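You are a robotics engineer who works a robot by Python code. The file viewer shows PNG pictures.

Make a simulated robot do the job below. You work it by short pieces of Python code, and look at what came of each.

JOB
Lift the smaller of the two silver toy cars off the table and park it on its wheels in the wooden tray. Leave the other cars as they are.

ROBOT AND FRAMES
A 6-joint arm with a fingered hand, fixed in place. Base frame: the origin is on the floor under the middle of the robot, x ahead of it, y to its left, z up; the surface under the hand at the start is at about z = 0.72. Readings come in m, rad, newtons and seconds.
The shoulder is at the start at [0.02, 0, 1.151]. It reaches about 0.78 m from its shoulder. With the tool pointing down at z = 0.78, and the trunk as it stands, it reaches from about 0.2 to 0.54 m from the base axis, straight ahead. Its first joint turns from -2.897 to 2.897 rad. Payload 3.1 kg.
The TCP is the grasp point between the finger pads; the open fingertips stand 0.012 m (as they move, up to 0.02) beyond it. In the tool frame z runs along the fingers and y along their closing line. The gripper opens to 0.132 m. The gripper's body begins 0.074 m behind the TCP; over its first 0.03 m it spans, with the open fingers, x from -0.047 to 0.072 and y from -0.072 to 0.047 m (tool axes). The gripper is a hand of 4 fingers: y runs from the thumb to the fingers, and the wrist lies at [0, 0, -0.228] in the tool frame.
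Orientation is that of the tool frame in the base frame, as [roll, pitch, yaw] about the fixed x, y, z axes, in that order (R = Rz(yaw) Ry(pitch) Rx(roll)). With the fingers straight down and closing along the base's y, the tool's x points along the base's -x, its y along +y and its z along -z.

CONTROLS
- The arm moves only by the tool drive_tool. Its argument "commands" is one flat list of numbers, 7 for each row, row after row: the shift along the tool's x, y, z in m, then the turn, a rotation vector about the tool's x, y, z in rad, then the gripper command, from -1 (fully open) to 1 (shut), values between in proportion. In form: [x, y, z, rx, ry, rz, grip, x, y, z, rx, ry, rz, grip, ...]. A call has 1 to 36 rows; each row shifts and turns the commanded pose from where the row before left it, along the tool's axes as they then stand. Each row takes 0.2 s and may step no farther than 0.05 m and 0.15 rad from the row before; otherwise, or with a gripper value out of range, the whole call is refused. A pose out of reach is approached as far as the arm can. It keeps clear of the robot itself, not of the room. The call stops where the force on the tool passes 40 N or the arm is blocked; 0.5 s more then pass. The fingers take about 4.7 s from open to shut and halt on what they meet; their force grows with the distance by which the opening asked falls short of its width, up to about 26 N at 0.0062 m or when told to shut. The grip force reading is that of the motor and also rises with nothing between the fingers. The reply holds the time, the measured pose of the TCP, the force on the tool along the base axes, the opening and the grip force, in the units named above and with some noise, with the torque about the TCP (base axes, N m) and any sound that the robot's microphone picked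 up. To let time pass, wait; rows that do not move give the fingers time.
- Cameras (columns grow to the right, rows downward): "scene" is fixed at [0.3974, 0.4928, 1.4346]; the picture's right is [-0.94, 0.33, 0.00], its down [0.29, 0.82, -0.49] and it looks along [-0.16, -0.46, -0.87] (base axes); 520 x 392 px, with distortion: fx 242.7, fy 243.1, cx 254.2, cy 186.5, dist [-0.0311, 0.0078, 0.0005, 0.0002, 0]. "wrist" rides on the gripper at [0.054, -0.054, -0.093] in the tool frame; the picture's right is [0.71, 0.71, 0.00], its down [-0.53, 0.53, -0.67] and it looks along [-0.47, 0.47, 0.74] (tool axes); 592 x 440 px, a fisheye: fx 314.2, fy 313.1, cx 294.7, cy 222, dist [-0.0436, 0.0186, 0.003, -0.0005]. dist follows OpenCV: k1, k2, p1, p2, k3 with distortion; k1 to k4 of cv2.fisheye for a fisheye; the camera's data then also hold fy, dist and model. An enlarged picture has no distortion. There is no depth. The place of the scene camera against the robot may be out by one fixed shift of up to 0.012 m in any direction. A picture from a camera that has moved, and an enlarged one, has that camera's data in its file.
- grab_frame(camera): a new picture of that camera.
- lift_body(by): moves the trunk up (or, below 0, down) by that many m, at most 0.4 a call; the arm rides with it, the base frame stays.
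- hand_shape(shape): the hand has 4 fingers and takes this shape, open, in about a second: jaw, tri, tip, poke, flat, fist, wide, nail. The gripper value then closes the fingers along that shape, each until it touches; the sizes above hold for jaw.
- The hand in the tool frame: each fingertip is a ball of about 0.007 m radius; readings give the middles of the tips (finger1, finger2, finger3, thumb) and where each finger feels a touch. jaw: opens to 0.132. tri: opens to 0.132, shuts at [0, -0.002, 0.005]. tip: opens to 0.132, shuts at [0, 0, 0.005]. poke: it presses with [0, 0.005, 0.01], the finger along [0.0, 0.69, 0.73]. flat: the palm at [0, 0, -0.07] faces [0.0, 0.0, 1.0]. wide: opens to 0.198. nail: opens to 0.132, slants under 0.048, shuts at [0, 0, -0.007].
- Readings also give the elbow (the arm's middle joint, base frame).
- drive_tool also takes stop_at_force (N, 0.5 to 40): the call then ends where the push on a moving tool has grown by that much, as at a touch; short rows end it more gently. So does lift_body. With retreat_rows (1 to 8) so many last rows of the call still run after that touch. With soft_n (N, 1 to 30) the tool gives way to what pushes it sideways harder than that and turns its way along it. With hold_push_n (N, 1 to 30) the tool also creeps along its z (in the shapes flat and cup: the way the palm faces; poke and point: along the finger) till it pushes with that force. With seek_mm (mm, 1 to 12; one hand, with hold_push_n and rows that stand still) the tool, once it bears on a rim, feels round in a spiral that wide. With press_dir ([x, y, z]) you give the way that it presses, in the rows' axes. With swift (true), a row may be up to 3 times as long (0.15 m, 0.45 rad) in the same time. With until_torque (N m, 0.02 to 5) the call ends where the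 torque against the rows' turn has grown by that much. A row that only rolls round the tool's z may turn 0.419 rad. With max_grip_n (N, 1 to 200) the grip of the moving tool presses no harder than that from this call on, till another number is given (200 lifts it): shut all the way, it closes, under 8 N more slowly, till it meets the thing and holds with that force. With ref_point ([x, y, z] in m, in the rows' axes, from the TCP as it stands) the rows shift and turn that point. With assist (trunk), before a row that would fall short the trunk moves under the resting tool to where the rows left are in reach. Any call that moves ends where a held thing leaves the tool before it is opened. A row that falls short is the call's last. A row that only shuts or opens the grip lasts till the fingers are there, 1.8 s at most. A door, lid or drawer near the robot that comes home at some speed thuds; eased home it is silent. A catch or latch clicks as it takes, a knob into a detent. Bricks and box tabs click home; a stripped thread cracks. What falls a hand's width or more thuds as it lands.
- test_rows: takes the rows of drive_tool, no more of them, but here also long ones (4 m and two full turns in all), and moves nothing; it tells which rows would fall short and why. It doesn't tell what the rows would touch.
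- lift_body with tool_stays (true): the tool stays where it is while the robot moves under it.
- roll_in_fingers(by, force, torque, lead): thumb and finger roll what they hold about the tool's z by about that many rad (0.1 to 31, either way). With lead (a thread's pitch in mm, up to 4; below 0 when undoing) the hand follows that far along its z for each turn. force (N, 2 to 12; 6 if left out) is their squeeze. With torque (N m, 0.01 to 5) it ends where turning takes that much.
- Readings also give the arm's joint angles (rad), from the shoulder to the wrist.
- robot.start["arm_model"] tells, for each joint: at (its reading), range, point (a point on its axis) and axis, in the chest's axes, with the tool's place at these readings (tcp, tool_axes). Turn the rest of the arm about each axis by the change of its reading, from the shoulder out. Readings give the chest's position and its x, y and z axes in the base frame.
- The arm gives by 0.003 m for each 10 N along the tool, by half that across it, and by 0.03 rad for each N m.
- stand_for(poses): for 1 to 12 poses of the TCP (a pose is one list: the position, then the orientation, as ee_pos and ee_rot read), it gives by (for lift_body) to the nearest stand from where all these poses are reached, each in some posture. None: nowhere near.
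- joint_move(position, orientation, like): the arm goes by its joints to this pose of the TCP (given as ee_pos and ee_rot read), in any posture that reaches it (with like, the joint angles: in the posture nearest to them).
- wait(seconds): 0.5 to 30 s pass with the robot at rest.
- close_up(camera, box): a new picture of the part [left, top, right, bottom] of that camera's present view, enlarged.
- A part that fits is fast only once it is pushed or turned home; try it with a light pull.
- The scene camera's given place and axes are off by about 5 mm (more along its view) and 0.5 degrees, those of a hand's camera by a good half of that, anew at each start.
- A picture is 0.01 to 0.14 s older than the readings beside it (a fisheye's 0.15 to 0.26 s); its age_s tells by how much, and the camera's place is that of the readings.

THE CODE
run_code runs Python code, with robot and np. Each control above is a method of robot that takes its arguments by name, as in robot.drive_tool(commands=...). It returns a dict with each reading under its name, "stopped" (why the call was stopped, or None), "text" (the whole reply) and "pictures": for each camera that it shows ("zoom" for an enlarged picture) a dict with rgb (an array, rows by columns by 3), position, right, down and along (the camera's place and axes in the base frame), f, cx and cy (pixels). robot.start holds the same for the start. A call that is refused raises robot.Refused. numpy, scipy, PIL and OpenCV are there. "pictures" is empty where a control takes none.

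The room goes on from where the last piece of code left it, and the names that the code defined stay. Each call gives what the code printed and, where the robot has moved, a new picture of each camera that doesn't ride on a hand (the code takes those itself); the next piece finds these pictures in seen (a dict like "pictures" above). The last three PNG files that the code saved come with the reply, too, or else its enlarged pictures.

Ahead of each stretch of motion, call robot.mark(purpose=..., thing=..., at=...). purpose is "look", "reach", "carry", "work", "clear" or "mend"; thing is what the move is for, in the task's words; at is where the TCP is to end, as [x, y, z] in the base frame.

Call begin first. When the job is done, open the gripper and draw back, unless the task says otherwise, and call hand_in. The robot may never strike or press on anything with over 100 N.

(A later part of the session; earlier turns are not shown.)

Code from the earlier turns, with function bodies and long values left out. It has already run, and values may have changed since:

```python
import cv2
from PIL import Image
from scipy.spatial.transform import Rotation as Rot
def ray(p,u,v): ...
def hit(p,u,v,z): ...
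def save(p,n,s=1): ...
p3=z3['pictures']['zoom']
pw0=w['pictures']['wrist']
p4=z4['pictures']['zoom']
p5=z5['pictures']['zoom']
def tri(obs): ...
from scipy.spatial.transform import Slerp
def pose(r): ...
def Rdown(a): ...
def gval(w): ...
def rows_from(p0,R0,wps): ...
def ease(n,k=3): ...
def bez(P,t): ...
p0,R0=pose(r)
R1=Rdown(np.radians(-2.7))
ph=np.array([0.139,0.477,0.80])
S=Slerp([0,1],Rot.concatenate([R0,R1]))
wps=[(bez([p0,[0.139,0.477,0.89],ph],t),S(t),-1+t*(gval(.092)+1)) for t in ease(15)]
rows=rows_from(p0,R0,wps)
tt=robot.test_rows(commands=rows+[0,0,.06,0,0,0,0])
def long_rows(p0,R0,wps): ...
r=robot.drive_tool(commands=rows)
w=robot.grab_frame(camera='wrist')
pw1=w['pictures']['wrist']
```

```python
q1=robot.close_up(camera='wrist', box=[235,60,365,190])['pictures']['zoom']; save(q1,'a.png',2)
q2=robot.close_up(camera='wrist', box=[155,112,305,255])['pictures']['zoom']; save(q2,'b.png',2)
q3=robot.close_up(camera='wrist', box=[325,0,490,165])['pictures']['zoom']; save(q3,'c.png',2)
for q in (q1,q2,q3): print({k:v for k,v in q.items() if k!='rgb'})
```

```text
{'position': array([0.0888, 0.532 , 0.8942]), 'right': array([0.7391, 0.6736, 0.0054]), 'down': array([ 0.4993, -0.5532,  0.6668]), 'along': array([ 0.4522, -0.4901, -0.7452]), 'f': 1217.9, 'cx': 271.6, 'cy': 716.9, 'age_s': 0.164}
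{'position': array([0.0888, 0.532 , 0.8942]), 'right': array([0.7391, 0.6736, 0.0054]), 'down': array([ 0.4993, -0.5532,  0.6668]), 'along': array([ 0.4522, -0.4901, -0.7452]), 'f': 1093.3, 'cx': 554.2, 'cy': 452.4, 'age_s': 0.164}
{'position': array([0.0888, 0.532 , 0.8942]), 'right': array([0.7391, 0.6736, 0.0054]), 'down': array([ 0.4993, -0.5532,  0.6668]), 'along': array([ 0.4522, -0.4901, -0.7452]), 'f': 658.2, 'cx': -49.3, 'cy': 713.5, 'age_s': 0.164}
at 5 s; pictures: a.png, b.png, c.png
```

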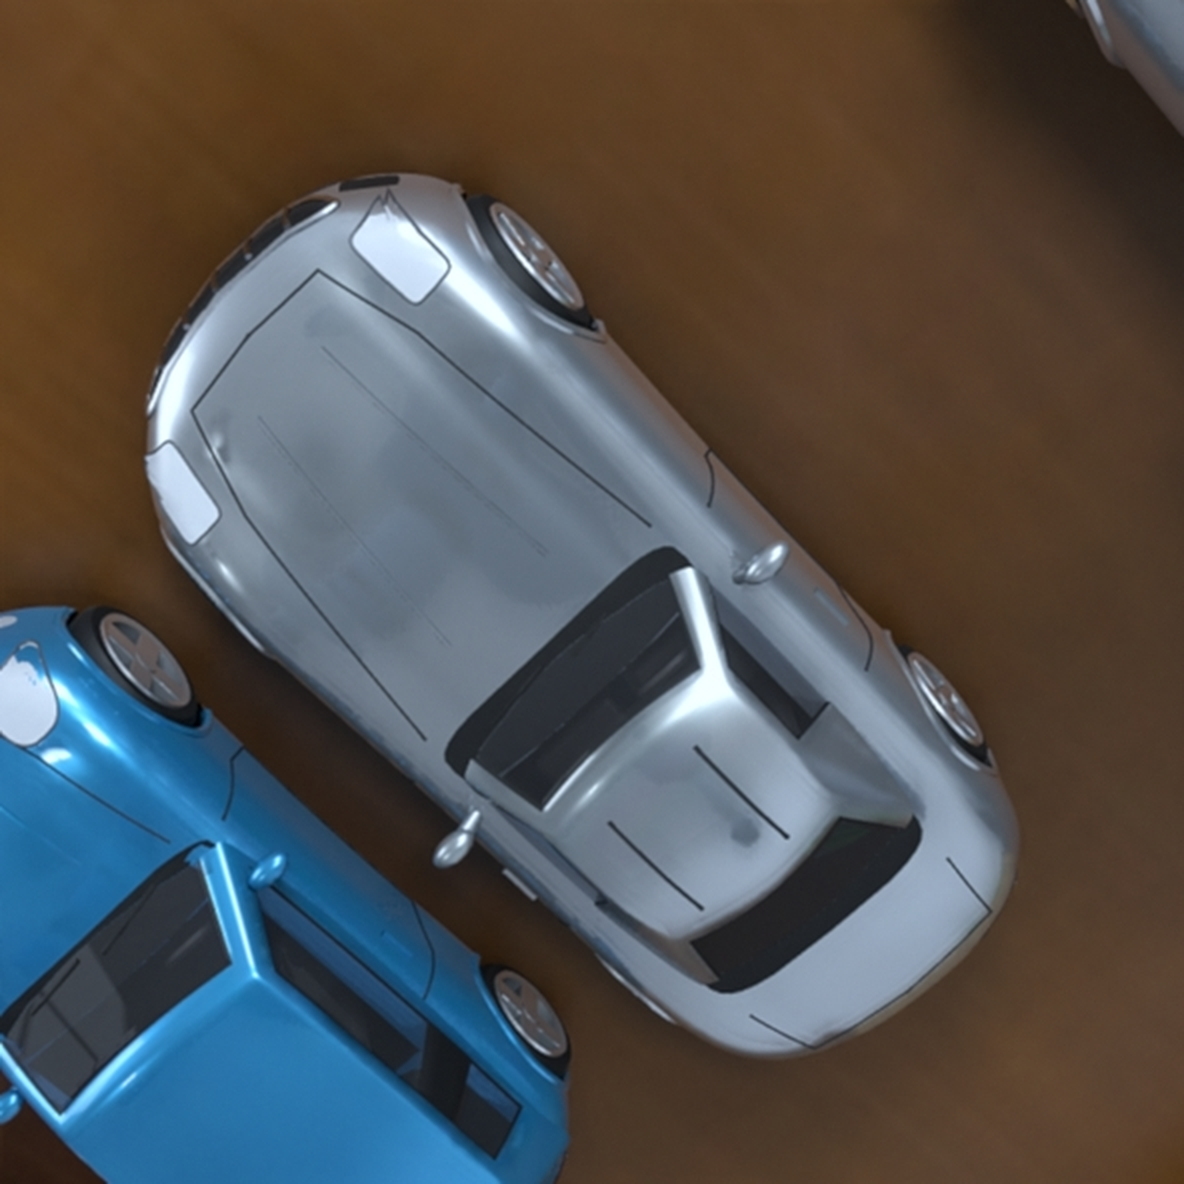

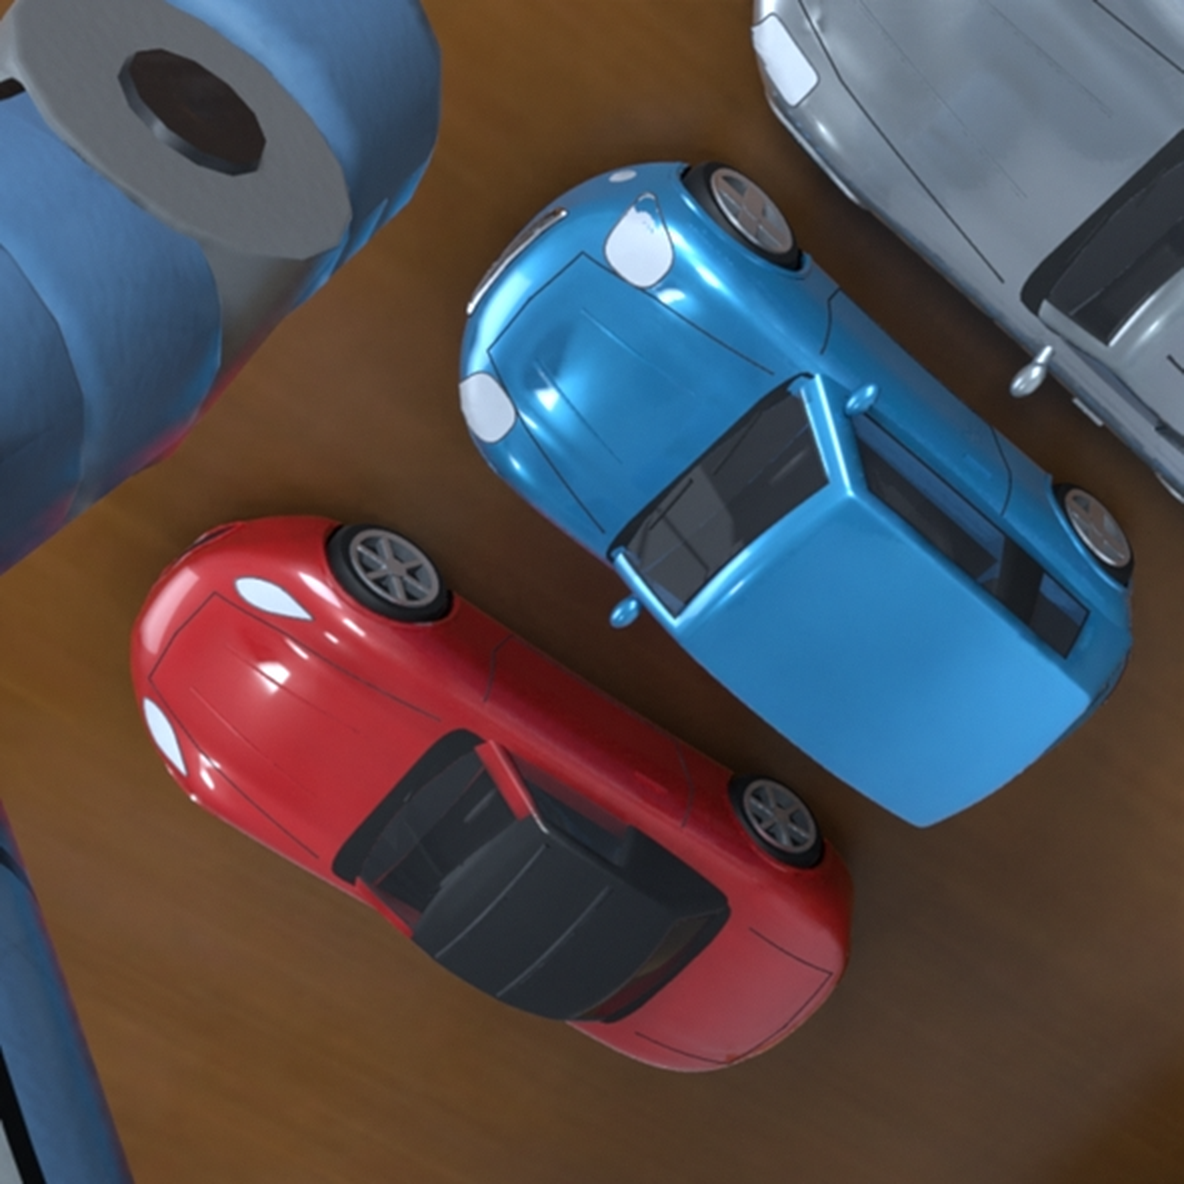

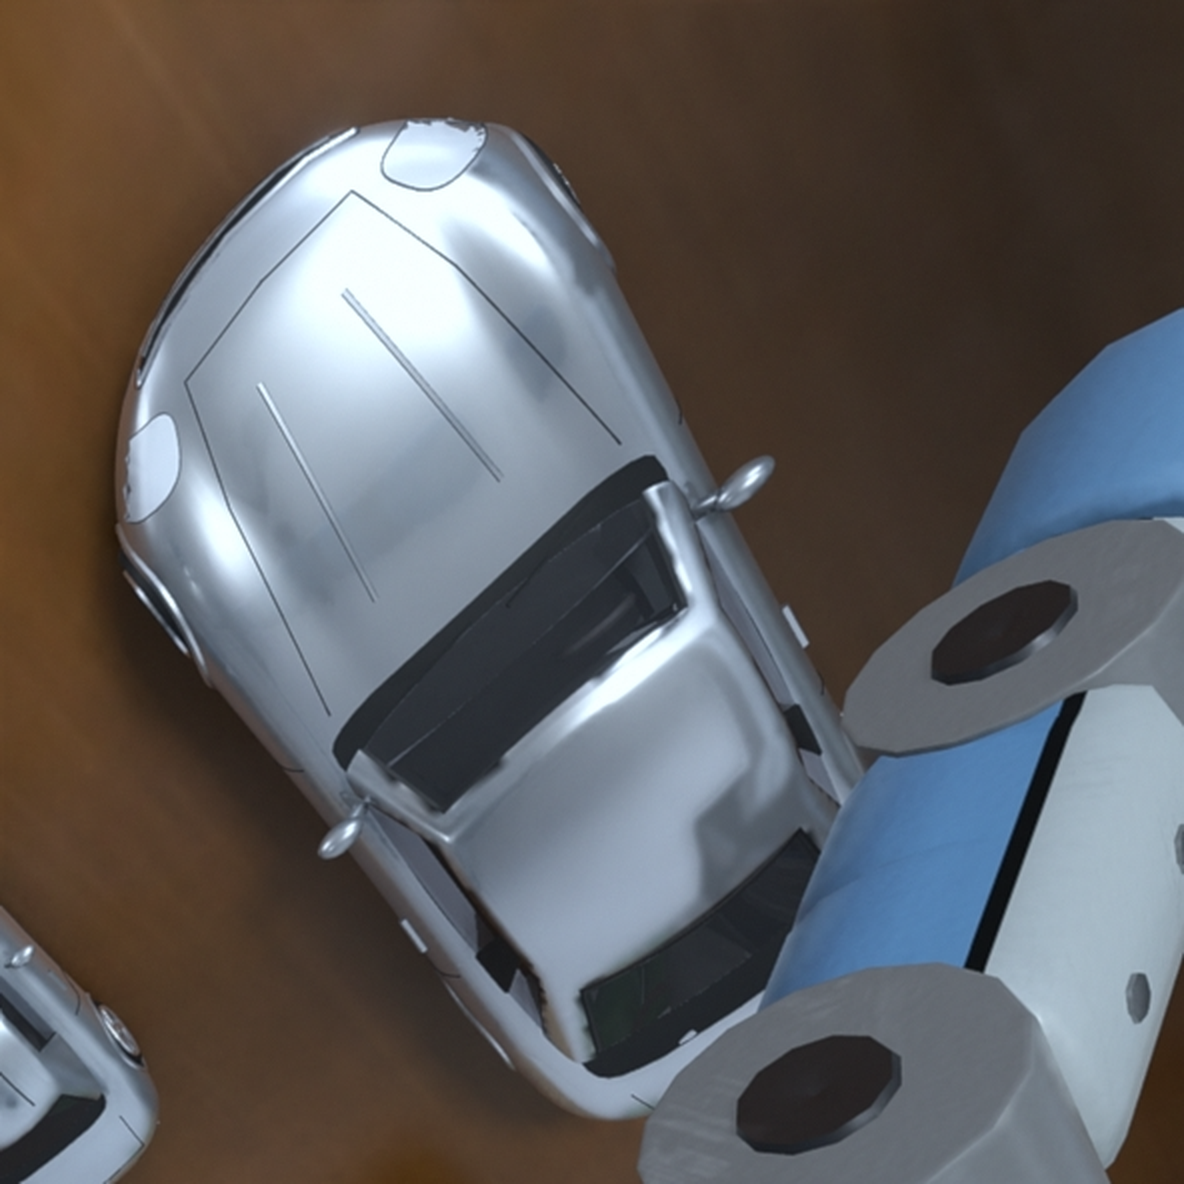

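```python
OBS={
'mirA':[(p5,567,713),(q1,453,847),(p3,517,405)],
'mirB':[(p5,785,877),(q1,765,563),(p3,592,574)],
'r1f':[(p5,611,826),(q1,610,822),(p3,528,473)],
'r1r':[(p5,552,871),(q1,702,909),(p3,477,487)],
'r2f':[(p5,671,870),(q1,696,747),(p3,549,518)],
'r2r':[(p5,611,914),(q1,788,837),(p3,498,534)],
'hoodA':[(p5,853,566),(q1,192,411),(p3,702,402)],
'hoodB':[(p5,943,641),(q1,318,270),(p3,729,474)],
'hoodAr':[(p5,643,694),(q1,426,739)],
'hoodBr':[(p5,801,815),(q1,651,526)],
'trA':[(p5,445,864),(q1,751,1016),(p3,392,483)],
'trB':[(p5,584,964),(q1,948,858),(p3,438,595)],
'trAr':[(p5,414,890),(q1,811,1047),(p3,355,502)],
'trBr':[(p5,541,977),(q1,990,911),(p3,399,602)],
'b_hA':[(p5,538,326),(q2,489,351)],
'b_hB':[(p5,635,412),(q2,584,253)],
'b_mA':[(p5,301,423),(q2,625,612),(p3,472,170)],
'b_mB':[(p5,544,619),(q2,862,399),(p3,542,333)],
'b_wA':[(p5,325,498),(q2,676,616)],
'b_wB':[(p5,481,620),(q2,829,482)],
'r_hA':[(p4,352,163),(q2,149,679)],
'r_hB':[(p4,421,216),(q2,217,592)],
'r_hAr':[(p4,243,245),(q2,318,857)],
'r_hBr':[(p4,368,334),(q2,440,720)],
'r_wB':[(p4,317,379),(q2,520,819)],
'B_mA':[(p4,825,857),(q3,340,838)],
'B_mB':[(p4,983,966),(q3,746,482)],
'B_hA':[(p4,1026,757),(q3,186,383)],
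'B_hAr':[(p4,873,836),(q3,330,715)],
'B_hBr':[(p4,999,921),(q3,621,443)],
'B_wA':[(p4,846,906),(q3,445,812)],
'B_wB':[(p4,934,964),(q3,686,605)],
}
for k,o in OBS.items():
    x,e=tri(o[:2]); print(k,x.round(4),np.round(e,4))
```

```text
mirA [0.1435 0.4634 0.7311] [0.0001 0.0001]
mirB [0.1455 0.4936 0.7304] [0.0001 0.0001]
r1f [0.1491 0.4741 0.7353] [0.0001 0.0001]
r1r [0.1589 0.4736 0.735 ] [0.0003 0.0003]
r2f [0.1497 0.4823 0.7351] [0.0001 0.0001]
r2r [0.1595 0.4818 0.7347] [0.0002 0.0002]
hoodA [0.1111 0.474  0.7268] [0.0002 0.0002]
hoodB [0.1118 0.4865 0.7267] [0.0002 0.0002]
hoodAr [0.1369 0.4679 0.7297] [0. 0.]
hoodBr [0.1383 0.4898 0.7292] [0. 0.]
trA [0.171  0.4673 0.7291] [0.0003 0.0003]
trB [0.1723 0.4868 0.7288] [0.0002 0.0002]
trAr [0.1776 0.4677 0.7275] [0.0001 0.0001]
trBr [0.179  0.4854 0.7268] [0.0004 0.0004]
b_hA [0.1098 0.4342 0.7287] [0. 0.]
b_hB [0.1109 0.4467 0.7286] [0.0001 0.0001]
b_mA [0.1313 0.4235 0.7336] [0. 0.]
b_mB [0.134  0.4538 0.7333] [0.0001 0.0001]
b_wA [0.1337 0.429  0.738 ] [0. 0.]
b_wB [0.1354 0.4481 0.7376] [0.0001 0.0001]
r_hA [0.1044 0.3832 0.7275] [0.0001 0.0001]
r_hB [0.1046 0.3958 0.7269] [0.0002 0.0002]
r_hAr [0.1259 0.3782 0.7318] [0. 0.]
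r_hBr [0.1259 0.4007 0.7317] [0.0001 0.0001]
r_wB [0.1365 0.3988 0.7355] [0.0002 0.0002]
B_mA [0.1603 0.5293 0.7369] [0.0002 0.0002]
B_mB [0.1632 0.5764 0.7343] [0. 0.]
B_hA [0.1171 0.5439 0.7291] [0.0005 0.0005]
B_hAr [0.1518 0.5357 0.7319] [0.001 0.001]
B_hBr [0.1514 0.5697 0.7333] [0.0001 0.0001]
B_wA [0.1644 0.5389 0.7412] [0.0003 0.0003]
B_wB [0.1678 0.5668 0.7368] [0.0002 0.0002]
at 5 s; pictures: none, as the robot has not moved
```

```python
def proj(p,X):
    X=np.atleast_2d(X)-np.array(p['position'])
    c=np.c_[X@p['right'],X@p['down'],X@p['along']]
    x=c[:,:2]/c[:,2:]
    if p.get('model')=='fisheye':
        rr=np.linalg.norm(x,axis=1); th=np.arctan(rr); k=p['dist']
        x=x*(th*(1+k[0]*th**2+k[1]*th**4+k[2]*th**6+k[3]*th**8)/rr)[:,None]
    elif p.get('model')=='radial':
        r2=(x**2).sum(1); k=p['dist']; x=x*(1+k[0]*r2+k[1]*r2**2)[:,None]
    return np.c_[x[:,0]*p['f']+p['cx'],x[:,1]*p.get('fy',p['f'])+p['cy']]
def ball(p,c,rad):
    d=c-np.array(p['position']); d/=np.linalg.norm(d); a=np.cross(d,[0,0,1.]); a/=np.linalg.norm(a); b=np.cross(d,a)
    t=np.linspace(0,2*np.pi,40); return proj(p,c+rad*(np.outer(np.cos(t),a)+np.outer(np.sin(t),b)))
def overlay(p,rd,name,s=2):
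    im=cv2.resize(np.asarray(p['rgb']).astype('uint8'),None,fx=s,fy=s,interpolation=cv2.INTER_CUBIC)
    P,R=pose(rd)
    for t in rd['fingertips']:
        uv=(ball(p,P+R.apply(t),.007)+.5)*s-.5
        cv2.polylines(im,[np.round(uv).astype(np.int32)],True,(255,255,0),1)
    Image.fromarray(im).save(name)
overlay(pw0,robot.start,'a.png'); overlay(pw1,r,'b.png')
r_hover=r
```

```text
at 5 s; pictures: a.png, b.png
```

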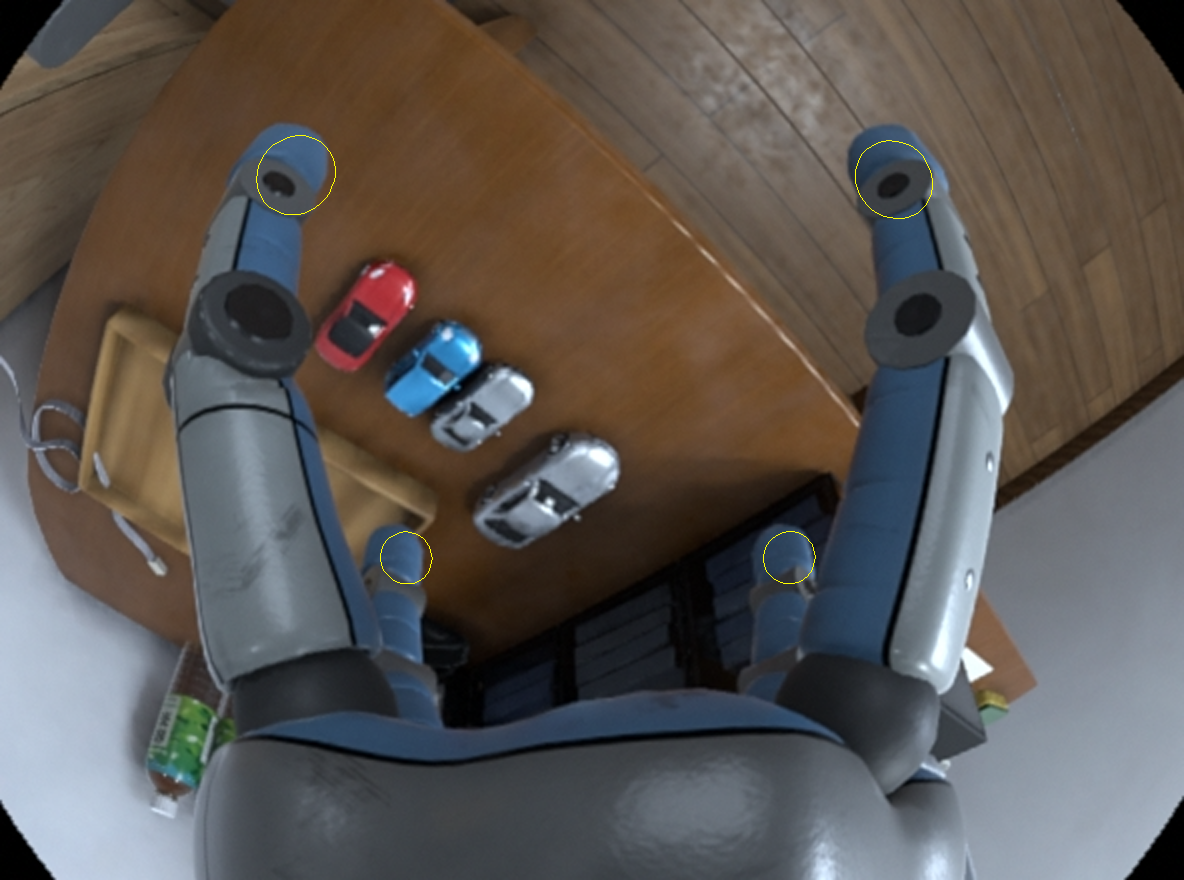

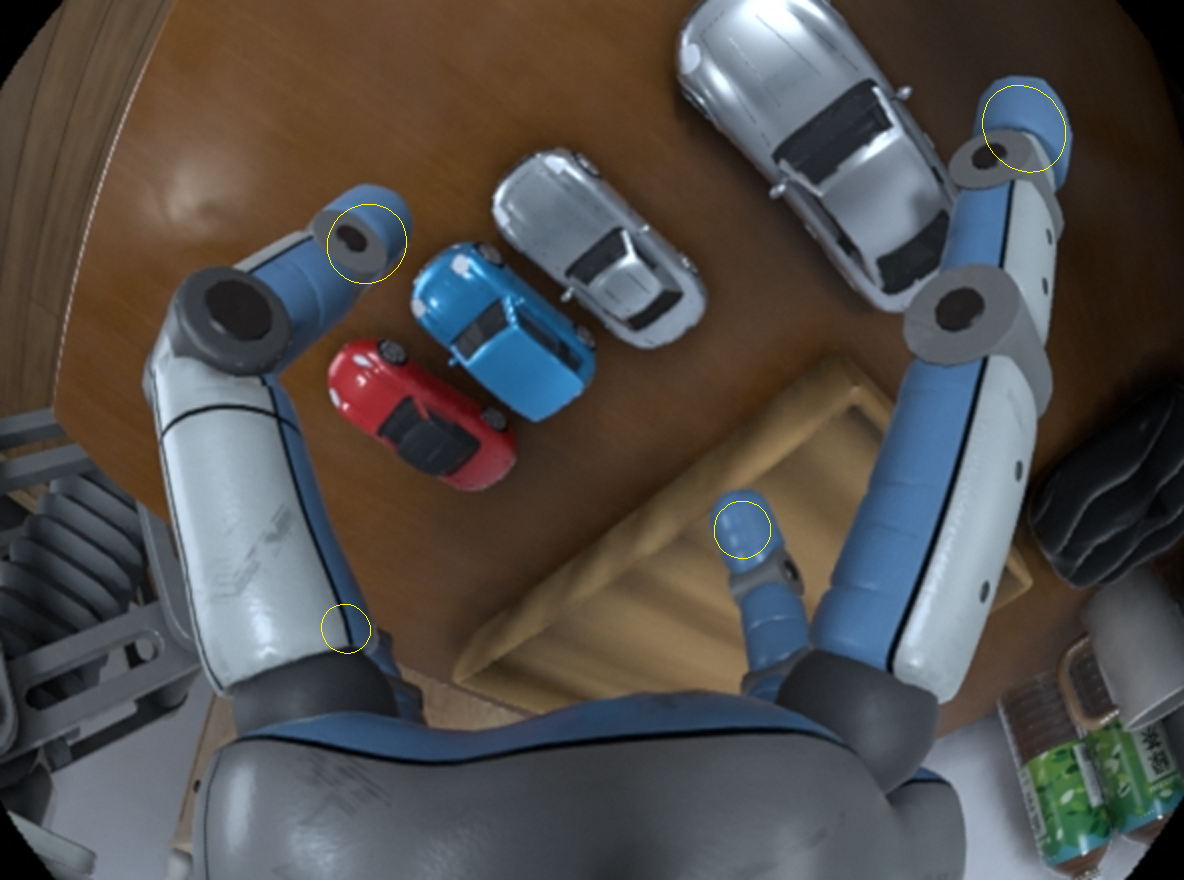

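```python
from scipy.optimize import least_squares
def adj(p,d):
    B=np.c_[p['right'],p['down'],p['along']]
    B2=B@Rot.from_rotvec(d[3:6]).as_matrix()
    q=dict(p); q['position']=np.array(p['position'])+B@d[:3]; q['right'],q['down'],q['along']=B2.T; return q
names=[k for k in OBS if k not in('B_hAr','B_wB','B_wA','B_hA')]
X0=np.array([tri(OBS[k][:2])[0] for k in names])
pairs=[('mirA','mirB'),('r1f','r2f'),('r1r','r2r'),('hoodA','hoodB'),('hoodAr','hoodBr'),('trA','trB'),('b_hA','b_hB'),('b_mA','b_mB'),('b_wA','b_wB'),('r_hAr','r_hBr')]
tipobs=[(pw0,robot.start,[0,-.0726,.005],(289,168)),(pw0,robot.start,[.0726,0,.005],(888,169)),(pw0,robot.start,[0,.0726,.005],(782,552)),(pw0,robot.start,[-.0726,0,.005],(394,552)),(pw1,r_hover,[0,-.053,.005],(368,231)),(pw1,r_hover,[0,.053,.005],(741,521)),(pw1,r_hover,[.095,0,-.008],(1022,121))]
def cam(p,x):
    if p is p3: return adj(p,x[6:12])
    q=adj(p,x[:6])
    if p is p4 or p is p5: q=adj(q,x[12:18])
    return q
def res(x):
    X=x[18:].reshape(-1,3); o=[]
    for k,P in zip(names,X):
        for p,u,v in OBS[k]:
            o+=list((proj(cam(p,x),P)[0]-[(u+.5)/2-.5,(v+.5)/2-.5])/1.0)
    for a,b in pairs: o.append((X[names.index(a),2]-X[names.index(b),2])/.0002)
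    for p,rd,t,(u,v) in tipobs:
        P,R=pose(rd); o+=list((proj(adj(p,x[:6]),P+R.apply(t))[0]-[(u+.5)/2-.5,(v+.5)/2-.5])/2.5)
    o+=list(x[:3]/.002)+list(x[3:6]/.005)+list(x[6:9]/.008)+list(x[9:12]/.008)+list(x[12:15]/.0004)+list(x[15:18]/.001)
    return np.array(o)
sol=least_squares(res,np.r_[np.zeros(18),X0.ravel()],x_scale=.001)
print(sol.cost,sol.x[:18].round(4))
C=np.linalg.inv(sol.jac.T@sol.jac); sd=np.sqrt(np.diag(C))
XX=dict(zip(names,sol.x[18:].reshape(-1,3)))
for i,k in enumerate(names): print(k,XX[k].round(4),sd[18+3*i:21+3*i].round(4))
dw=sol.x[:6]; ds=sol.x[6:12]
mf=(XX['hoodA']+XX['hoodB'])/2; mr=(XX['trAr']+XX['trBr'])/2
ax=(mr-mf)*[1,1,0]; ax/=np.linalg.norm(ax); lat=np.array([-ax[1],ax[0],0]); print(mf,mr,np.degrees(np.arctan2(ax[1],ax[0])))
# wheel hubs by symmetry: mirror the ray of the other side
def mir(o,d): return o-2*((o-mf)@lat)*lat, d-2*(d@lat)*lat
def tri2(rs):
    A=sum(np.eye(3)-np.outer(d,d) for o,d in rs); b=sum((np.eye(3)-np.outer(d,d))@o for o,d in rs); x=np.linalg.solve(A,b)
    return x.round(4),[round(np.linalg.norm(np.cross(d,x-o)),4) for o,d in rs]
Q1=adj(q1,dw);P5=cam(p5,sol.x)
hub=tri2([ray(Q1,538/2,257/2),mir(*ray(P5,720/2,534/2))]);print('hubF',hub)
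print('hubR',tri2([ray(Q1,946/2,699/2),mir(*ray(P5,450/2,756/2))]))
print('tyre', np.linalg.norm(hit(Q1,478/2,195/2,hub[0][2])-hit(Q1,593/2,323/2,hub[0][2])))
print('grille end',tri2([ray(Q1,337/2,204/2),mir(*ray(P5,846/2,524/2))]))
print('intake',tri2([ray(Q1,369/2,183/2),mir(*ray(P5,827/2,500/2))]))
P3=adj(p3,ds)
for n,(u,v) in [('rear',(359,562)),('front',(729,440))]: print(n,hit(P3,u/2,v/2,hub[0][2]+.002).round(4))
print('front',hit(Q1,214/2,272/2,hub[0][2]+.001).round(4))
```

```text
13.893801621812036 [ 0.0011  0.001  -0.0004 -0.0047 -0.0028 -0.0021  0.0057  0.0064 -0.0006
 -0.0045  0.0025  0.0066 -0.0002  0.0002 -0.0001 -0.0005 -0.0006  0.0001]
mirA [0.1439 0.4639 0.7352] [0.0004 0.0004 0.001 ]
mirB [0.1455 0.4937 0.7352] [0.0004 0.0004 0.001 ]
r1f [0.1493 0.4746 0.7396] [0.0004 0.0004 0.001 ]
r1r [0.1589 0.474  0.7394] [0.0004 0.0004 0.001 ]
r2f [0.1497 0.4827 0.7396] [0.0004 0.0004 0.001 ]
r2r [0.1593 0.4821 0.7394] [0.0004 0.0004 0.001 ]
hoodA [0.1117 0.4745 0.731 ] [0.0003 0.0004 0.001 ]
hoodB [0.1124 0.4869 0.731 ] [0.0004 0.0004 0.001 ]
hoodAr [0.1373 0.4684 0.7339] [0.0004 0.0004 0.001 ]
hoodBr [0.1385 0.4901 0.7339] [0.0004 0.0004 0.001 ]
trA [0.1708 0.4678 0.7337] [0.0005 0.0004 0.001 ]
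trB [0.1719 0.487  0.7336] [0.0005 0.0004 0.001 ]
trAr [0.1775 0.4682 0.7318] [0.0005 0.0004 0.001 ]
trBr [0.1785 0.4857 0.7318] [0.0005 0.0004 0.001 ]
b_hA [0.1106 0.435  0.7325] [0.0003 0.0004 0.0009]
b_hB [0.1117 0.4474 0.7325] [0.0003 0.0004 0.0009]
b_mA [0.132  0.4244 0.7374] [0.0003 0.0004 0.0009]
b_mB [0.1344 0.4545 0.7374] [0.0004 0.0004 0.0009]
b_wA [0.1343 0.4298 0.7416] [0.0004 0.0004 0.0009]
b_wB [0.1359 0.4488 0.7416] [0.0004 0.0004 0.0009]
r_hA [0.1053 0.3843 0.7311] [0.0004 0.0005 0.0009]
r_hB [0.1055 0.3968 0.7305] [0.0003 0.0004 0.0009]
r_hAr [0.1266 0.3793 0.7354] [0.0004 0.0005 0.0009]
r_hBr [0.1266 0.4017 0.7354] [0.0004 0.0004 0.0009]
r_wB [0.1372 0.3998 0.7392] [0.0004 0.0005 0.0009]
B_mA [0.1596 0.5288 0.7424] [0.0007 0.0004 0.0014]
B_mB [0.1613 0.5741 0.7415] [0.0009 0.0007 0.0018]
B_hBr [0.1503 0.5679 0.74  ] [0.0008 0.0006 0.0017]
[0.11206637 0.48068541 0.73100805] [0.17803093 0.47698446 0.7318159 ] -3.2112213085584886
hubF (array([0.1233, 0.4957, 0.7258]), [np.float64(0.0), np.float64(0.0)])
hubR (array([0.1656, 0.4936, 0.7268]), [np.float64(0.0), np.float64(0.0)])
tyre 0.01084918935189581
grille end (array([0.1112, 0.4899, 0.7281]), [np.float64(0.0001), np.float64(0.0001)])
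intake (array([0.1124, 0.4916, 0.7249]), [np.float64(0.0), np.float64(0.0)])
rear [0.1807 0.4775 0.7278]
front [0.1084 0.4818 0.7278]
front [0.1081 0.4811 0.7268]
at 5 s; pictures: none, as the robot has not moved
```

```python
import re,ast
TIP=np.array([0,.053,.0048])
a0=np.radians(-3.2); ax=np.array([np.cos(a0),np.sin(a0),0]); lat=np.array([-ax[1],ax[0],0])
cc=np.array([0.1445,0.4789,0.])
def hook(s,th,z,a=a0,off=-.0005):
    R=Rdown(a)*Rot.from_rotvec([np.radians(th),0,0]); pt=cc+ax*s+lat*off+[0,0,z]
    return pt-R.apply(TIP),R
def tips_pred(rows):
    t=robot.test_rows(commands=rows)['text']
    return t.split('\n')[0],np.array(ast.literal_eval(t[t.index('[['):t.rindex(']]')+2]))
p0,R0=pose(r)
print((p0+R0.apply(r['fingertips'])).round(4)); print(tips_pred([0,0,0,0,0,0,gval(.092)]))
pA,RA=hook(.0363+.007+.005,16,.7305)
S=Slerp([0,1],Rot.concatenate([R0,RA]))
wps=[(bez([p0,pA+[0.002,0,.03],pA],t),S(min(1,t*1.15)),gval(.092)) for t in ease(8)]
rowsA=rows_from(p0,R0,wps)
print(pA,(pA+RA.apply(r['fingertips'])).round(4)); print(tips_pred(rowsA))
wpsB=[(*hook(.0483-t*.049,16*(1-t),.7305-.001*t),gval(.092)) for t in ease(12)]
for p,R,g in wpsB: print((p+R.apply(r['fingertips'])).round(3).tolist())
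print(tips_pred(rows_from(p0,R0,wps+wpsB)))
W1=adj(pw1,dw)
print('table edge',[hit(W1,u/2,v/2,.7203).round(3) for u,v in[(172,5),(110,160),(72,300),(55,410)]])
```

```text
[[0.1447 0.5699 0.8109]
 [0.1934 0.4728 0.7977]
 [0.1359 0.3803 0.8098]
 [0.0876 0.4774 0.798 ]]
('every row is in reach', array([[0.144, 0.57 , 0.81 ],
       [0.193, 0.473, 0.797],
       [0.136, 0.38 , 0.809],
       [0.087, 0.478, 0.797]]))
[0.14315034 0.47847468 0.74972284] [[0.1504 0.573  0.7573]
 [0.1926 0.4757 0.7305]
 [0.1397 0.3835 0.7574]
 [0.091  0.4811 0.76  ]]
('every row is in reach', array([[0.15 , 0.573, 0.756],
       [0.192, 0.475, 0.729],
       [0.139, 0.383, 0.757],
       [0.09 , 0.481, 0.759]]))
[[0.149, 0.573, 0.757], [0.191, 0.476, 0.73], [0.138, 0.384, 0.757], [0.089, 0.481, 0.759]]
[[0.146, 0.573, 0.756], [0.189, 0.476, 0.73], [0.135, 0.384, 0.756], [0.086, 0.481, 0.758]]
[[0.141, 0.574, 0.755], [0.184, 0.476, 0.73], [0.13, 0.384, 0.755], [0.082, 0.482, 0.755]]
[[0.135, 0.574, 0.753], [0.179, 0.476, 0.73], [0.124, 0.384, 0.753], [0.075, 0.482, 0.752]]
[[0.129, 0.574, 0.752], [0.174, 0.477, 0.73], [0.118, 0.385, 0.752], [0.069, 0.482, 0.748]]
[[0.123, 0.575, 0.75], [0.168, 0.477, 0.73], [0.112, 0.385, 0.75], [0.063, 0.483, 0.745]]
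[[0.117, 0.575, 0.748], [0.163, 0.477, 0.73], [0.106, 0.385, 0.748], [0.058, 0.483, 0.742]]
[[0.111, 0.575, 0.746], [0.157, 0.478, 0.73], [0.1, 0.386, 0.747], [0.052, 0.483, 0.738]]
[[0.105, 0.576, 0.745], [0.152, 0.478, 0.73], [0.094, 0.386, 0.745], [0.046, 0.484, 0.735]]
[[0.1, 0.576, 0.743], [0.148, 0.478, 0.73], [0.09, 0.386, 0.744], [0.042, 0.484, 0.732]]
[[0.097, 0.576, 0.743], [0.145, 0.478, 0.73], [0.087, 0.386, 0.743], [0.039, 0.484, 0.731]]
[[0.096, 0.576, 0.742], [0.144, 0.478, 0.73], [0.085, 0.387, 0.742], [0.038, 0.484, 0.73]]
('every row is in reach', array([[0.095, 0.576, 0.741],
       [0.143, 0.478, 0.729],
       [0.085, 0.386, 0.742],
       [0.037, 0.484, 0.729]]))
table edge [array([-0.012,  0.463,  0.72 ]), array([-0.012,  0.403,  0.72 ]), array([-0.012,  0.333,  0.72 ]), array([-0.011,  0.257,  0.72 ])]
at 5 s; pictures: scene
```

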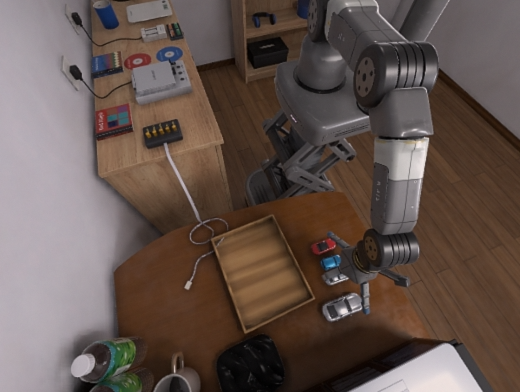

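```python
robot.mark(purpose='reach',thing='smaller silver toy car',at=[float(v) for v in pA.round(4)])
r=robot.drive_tool(commands=rowsA,stop_at_force=5); print(r['text'])
def tips(r):
    P,R=pose(r); return (P+R.apply(r['fingertips'])).round(4)
print(tips(r))
pw2=robot.grab_frame(camera='wrist')['pictures']['wrist']; save(pw2,'w.png',2)
q4=robot.close_up(camera='wrist', box=[215,120,415,320])['pictures']['zoom']; save(q4,'a.png',2)
z=robot.close_up(camera='scene', box=[285,225,395,330]); save(z['pictures']['zoom'],'b.png',2)
for k in ['hoodA','hoodB','r1f','r2r','trAr','trBr','mirA','mirB']: print(k,((proj(adj(q4,dw),XX[k])[0]+.5)*2-.5).round())
```

```text
t: 7.7
ee_pos: [0.1431, 0.4805, 0.7473]
ee_rot: [-2.86, 0.003, 1.519]
ft_force: [0.0, -0.8, 0.2]
wrist_torque: [0.01, -0.01, 0.02]
width: 0.0923
grasp_force: 0.0
shape: tip
fingertips: [[0.0948, -0.0002, -0.0078], [0.0, 0.0529, 0.0048], [-0.095, -0.0003, -0.0079], [-0.0003, -0.053, 0.0045]]
joint angles: [-1.197, 1.63, 0.0, 0.574, 0.307, 1.051, 1.08]
elbow: [0.1204, 0.2516, 1.1037]
joints allow a turn about the tool's z of: [1.92, -4.014]
trunk travel left (down, up): [-0.276, 0.109]
chest position: [0.0018, 0.0036, 1.1493]
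chest axes: [[1.0, 0.0, -0.0006], [0.0, 1.0, -0.0022], [0.0006, 0.0022, 1.0]]
[[0.15   0.5751 0.7546]
 [0.1925 0.4779 0.728 ]
 [0.1401 0.3856 0.7553]
 [0.091  0.4829 0.7577]]
hoodA [168. 170.]
hoodB [274.  62.]
r1f [495. 549.]
r2r [654. 580.]
trAr [692. 766.]
trBr [857. 666.]
mirA [369. 554.]
mirB [646. 338.]
at 8 s; pictures: scene, w.png, a.png, b.png
```

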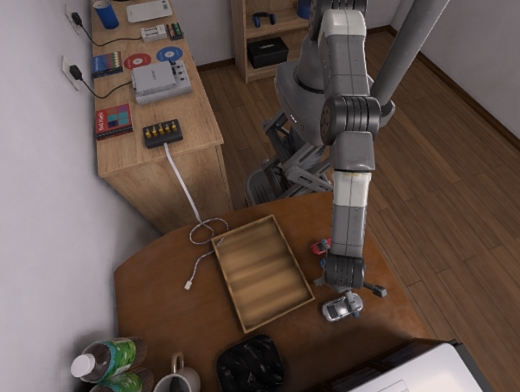

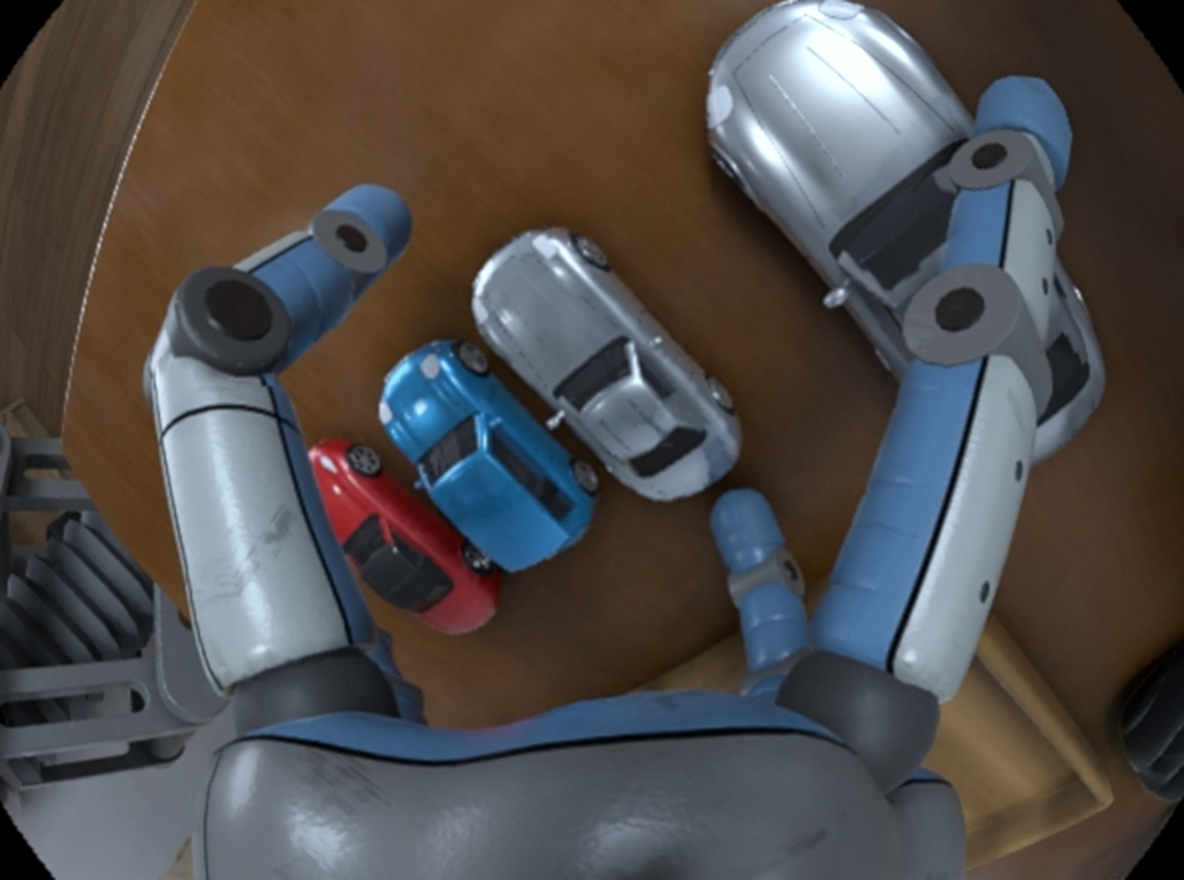

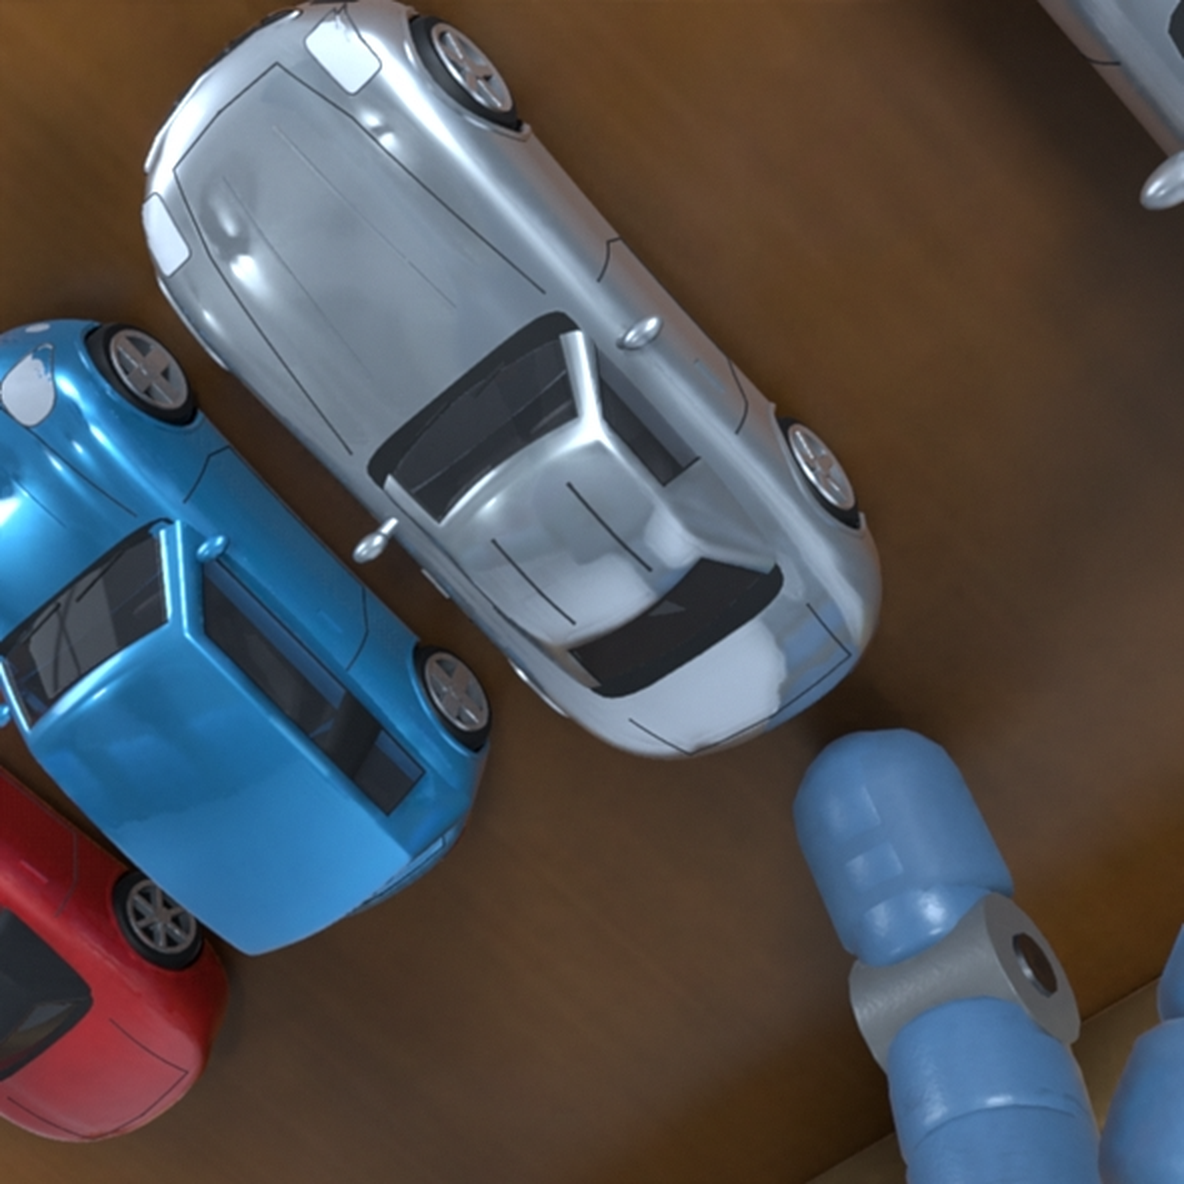

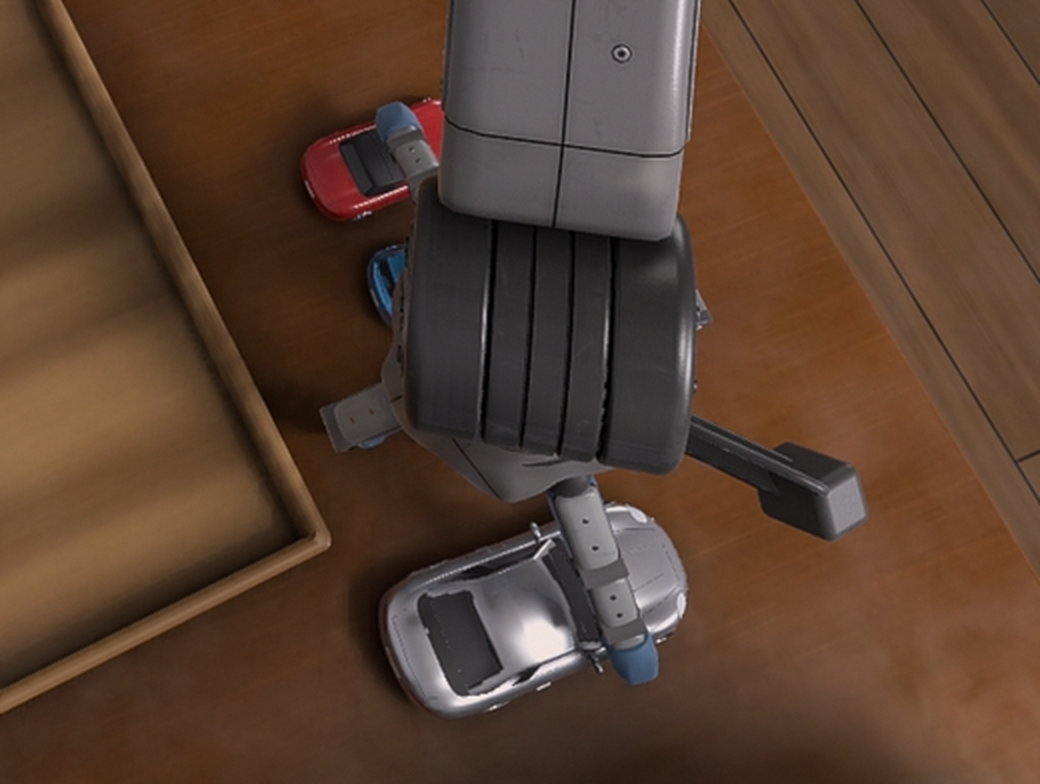

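```python
new={'mirA':(371,546),'mirB':(643,331),'r1f':(493,540),'r1r':(574,623),'r2f':(568,483),'r2r':(650,570),'hoodA':(175,170),'hoodB':(277,63),'hoodAr':(351,453),'hoodBr':(545,293),'trA':(629,719),'trB':(807,604),'trAr':(690,753),'trBr':(851,655),'b_mB':(212,548),'b_wA':(31,727),'b_wB':(167,621)}
for k,v in new.items(): OBS[k].append((q4,*v))
def cam(p,x):
    if p is p3: return adj(p,x[6:12])
    q=adj(p,x[:6])
    if p is p4 or p is p5: q=adj(q,x[12:18])
    if p is q1 or p is q2 or p is q3: q=adj(q,x[18:24])
    return q
def res(x,tw=2.5):
    X=x[24:].reshape(-1,3); o=[]; cs={id(p):cam(p,x) for p in(p3,p4,p5,q1,q2,q3,q4)}
    for k,P in zip(names,X):
        for p,u,v in OBS[k]:
            o+=list((proj(cs[id(p)],P)[0]-[(u+.5)/2-.5,(v+.5)/2-.5])/.6)
    for a,b in pairs: o.append((X[names.index(a),2]-X[names.index(b),2])/.0002)
    for p,rd,t,(u,v) in tipobs:
        P,R=pose(rd); o+=list((proj(adj(p,x[:6]),P+R.apply(t))[0]-[(u+.5)/2-.5,(v+.5)/2-.5])/tw)
    o+=list(x[:3]/.002)+list(x[3:6]/.005)+list(x[6:9]/.008)+list(x[9:12]/.008)+list(x[12:15]/.0004)+list(x[15:18]/.001)+list(x[18:21]/.0004)+list(x[21:24]/.001)
    return np.array(o)
sol=least_squares(res,np.r_[np.zeros(24),X0.ravel()],x_scale=.001)
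print(sol.cost,sol.x[:24].round(4))
XX=dict(zip(names,sol.x[24:].reshape(-1,3))); dw=sol.x[:6]; ds=sol.x[6:12]
for k in names: print(k,XX[k].round(4))
mf=(XX['hoodA']+XX['hoodB'])/2; mr=(XX['trAr']+XX['trBr'])/2
ax=(mr-mf)*[1,1,0]; ax/=np.linalg.norm(ax); lat=np.array([-ax[1],ax[0],0]); print(mf,mr,np.degrees(np.arctan2(ax[1],ax[0])))
t=tips(r)[1]; print('pusher rel trunk edge',(t-mr)@ax,(t-mr)@lat,(t-mr)[2])
print(tips_pred([0,0,0,0,0,0,gval(.092)]))
```

```text
50.80917457989604 [ 0.0012  0.001  -0.0013 -0.0017 -0.0026 -0.0008  0.0064  0.0046 -0.0035
 -0.0049 -0.0001  0.009  -0.     -0.0002 -0.0002  0.0003 -0.0005  0.0008
 -0.0006 -0.0007  0.0018  0.0004  0.0001 -0.0013]
mirA [0.1436 0.4634 0.7325]
mirB [0.1453 0.4935 0.7324]
r1f [0.1491 0.4742 0.737 ]
r1r [0.1588 0.4736 0.7368]
r2f [0.1495 0.4823 0.737 ]
r2r [0.1592 0.4818 0.7368]
hoodA [0.1113 0.4741 0.7284]
hoodB [0.112  0.4866 0.7283]
hoodAr [0.137  0.468  0.7313]
hoodBr [0.1383 0.4898 0.7313]
trA [0.1708 0.4673 0.7309]
trB [0.1719 0.4867 0.7309]
trAr [0.1776 0.4678 0.7289]
trBr [0.1786 0.4854 0.729 ]
b_hA [0.1101 0.4344 0.7299]
b_hB [0.1112 0.4468 0.7299]
b_mA [0.1317 0.4237 0.7348]
b_mB [0.1342 0.4539 0.7347]
b_wA [0.1341 0.4292 0.739 ]
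b_wB [0.1356 0.4482 0.739 ]
r_hA [0.1048 0.3833 0.7284]
r_hB [0.105  0.3959 0.7278]
r_hAr [0.1263 0.3782 0.7327]
r_hBr [0.1263 0.4008 0.7327]
r_wB [0.1369 0.3989 0.7366]
B_mA [0.1596 0.5288 0.7396]
B_mB [0.1616 0.5747 0.7384]
B_hBr [0.1503 0.5684 0.737 ]
[0.11166103 0.4803267  0.72833792] [0.17812456 0.47659825 0.72892703] -3.210787674864882
pusher rel trunk edge 0.014279961787631697 0.002104862764770145 -0.0009270253274550333
('every row is in reach', array([[0.15 , 0.573, 0.756],
       [0.192, 0.475, 0.729],
       [0.139, 0.383, 0.757],
       [0.09 , 0.481, 0.759]]))
at 8 s; pictures: scene
```

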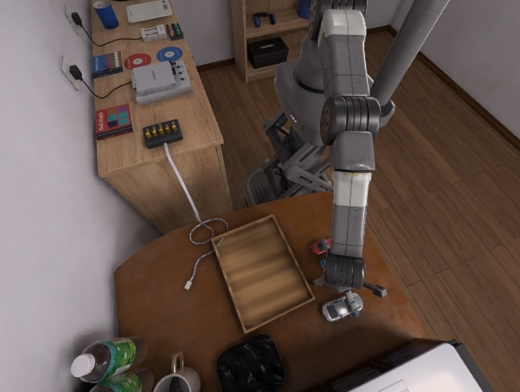

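```python
cc=np.array([0.1445,0.4785,0.])
p0,R0=pose(r)
N=7; ts=ease(N,1)
wps=[]
for i,t in enumerate(ts):
    p,R=hook(.048-t*.026,16.1-t*8,.728-.001*min(1,2*t),off=.0021-.0024*min(1,(i+1)/2))
    wps.append((p,R,gval(.092)))
rowsB=rows_from(p0,R0,wps); print(tips_pred(rowsB))
robot.mark(purpose='work',thing='smaller silver toy car',at=[float(v) for v in wps[-1][0].round(4)])
r=robot.drive_tool(commands=rowsB,stop_at_force=5); print(r['text']); print(tips(r))
pw3=robot.grab_frame(camera='wrist')['pictures']['wrist']; save(pw3,'w.png',2)
q5=robot.close_up(camera='wrist', box=[185,90,415,320])['pictures']['zoom']; save(q5,'a.png',2)
```

```text
('every row is in reach', array([[0.121, 0.573, 0.749],
       [0.166, 0.475, 0.728],
       [0.109, 0.383, 0.749],
       [0.061, 0.481, 0.743]]))
t: 9.5
ee_pos: [0.1139, 0.4781, 0.7414]
ee_rot: [-3.003, 0.0, 1.509]
ft_force: [0.0, -0.3, 0.0]
wrist_torque: [-0.03, 0.01, -0.03]
width: 0.0926
grasp_force: 0.0
shape: tip
fingertips: [[0.0948, -0.0002, -0.0078], [0.0, 0.0529, 0.0048], [-0.095, -0.0003, -0.0079], [-0.0003, -0.053, 0.0045]]
joint angles: [-1.314, 1.501, 0.0, 0.86, 0.187, 0.813, 1.244]
elbow: [0.0919, 0.2678, 1.1381]
joints allow a turn about the tool's z of: [1.745, -4.189]
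trunk travel left (down, up): [-0.276, 0.109]
chest position: [0.0016, 0.0037, 1.1493]
chest axes: [[1.0, 0.0, -0.0004], [0.0, 1.0, -0.0022], [0.0004, 0.0022, 1.0]]
[[0.1206 0.5727 0.7492]
 [0.1655 0.4749 0.7293]
 [0.1088 0.3832 0.7493]
 [0.0609 0.4811 0.7443]]
at 10 s; pictures: scene, w.png, a.png
```

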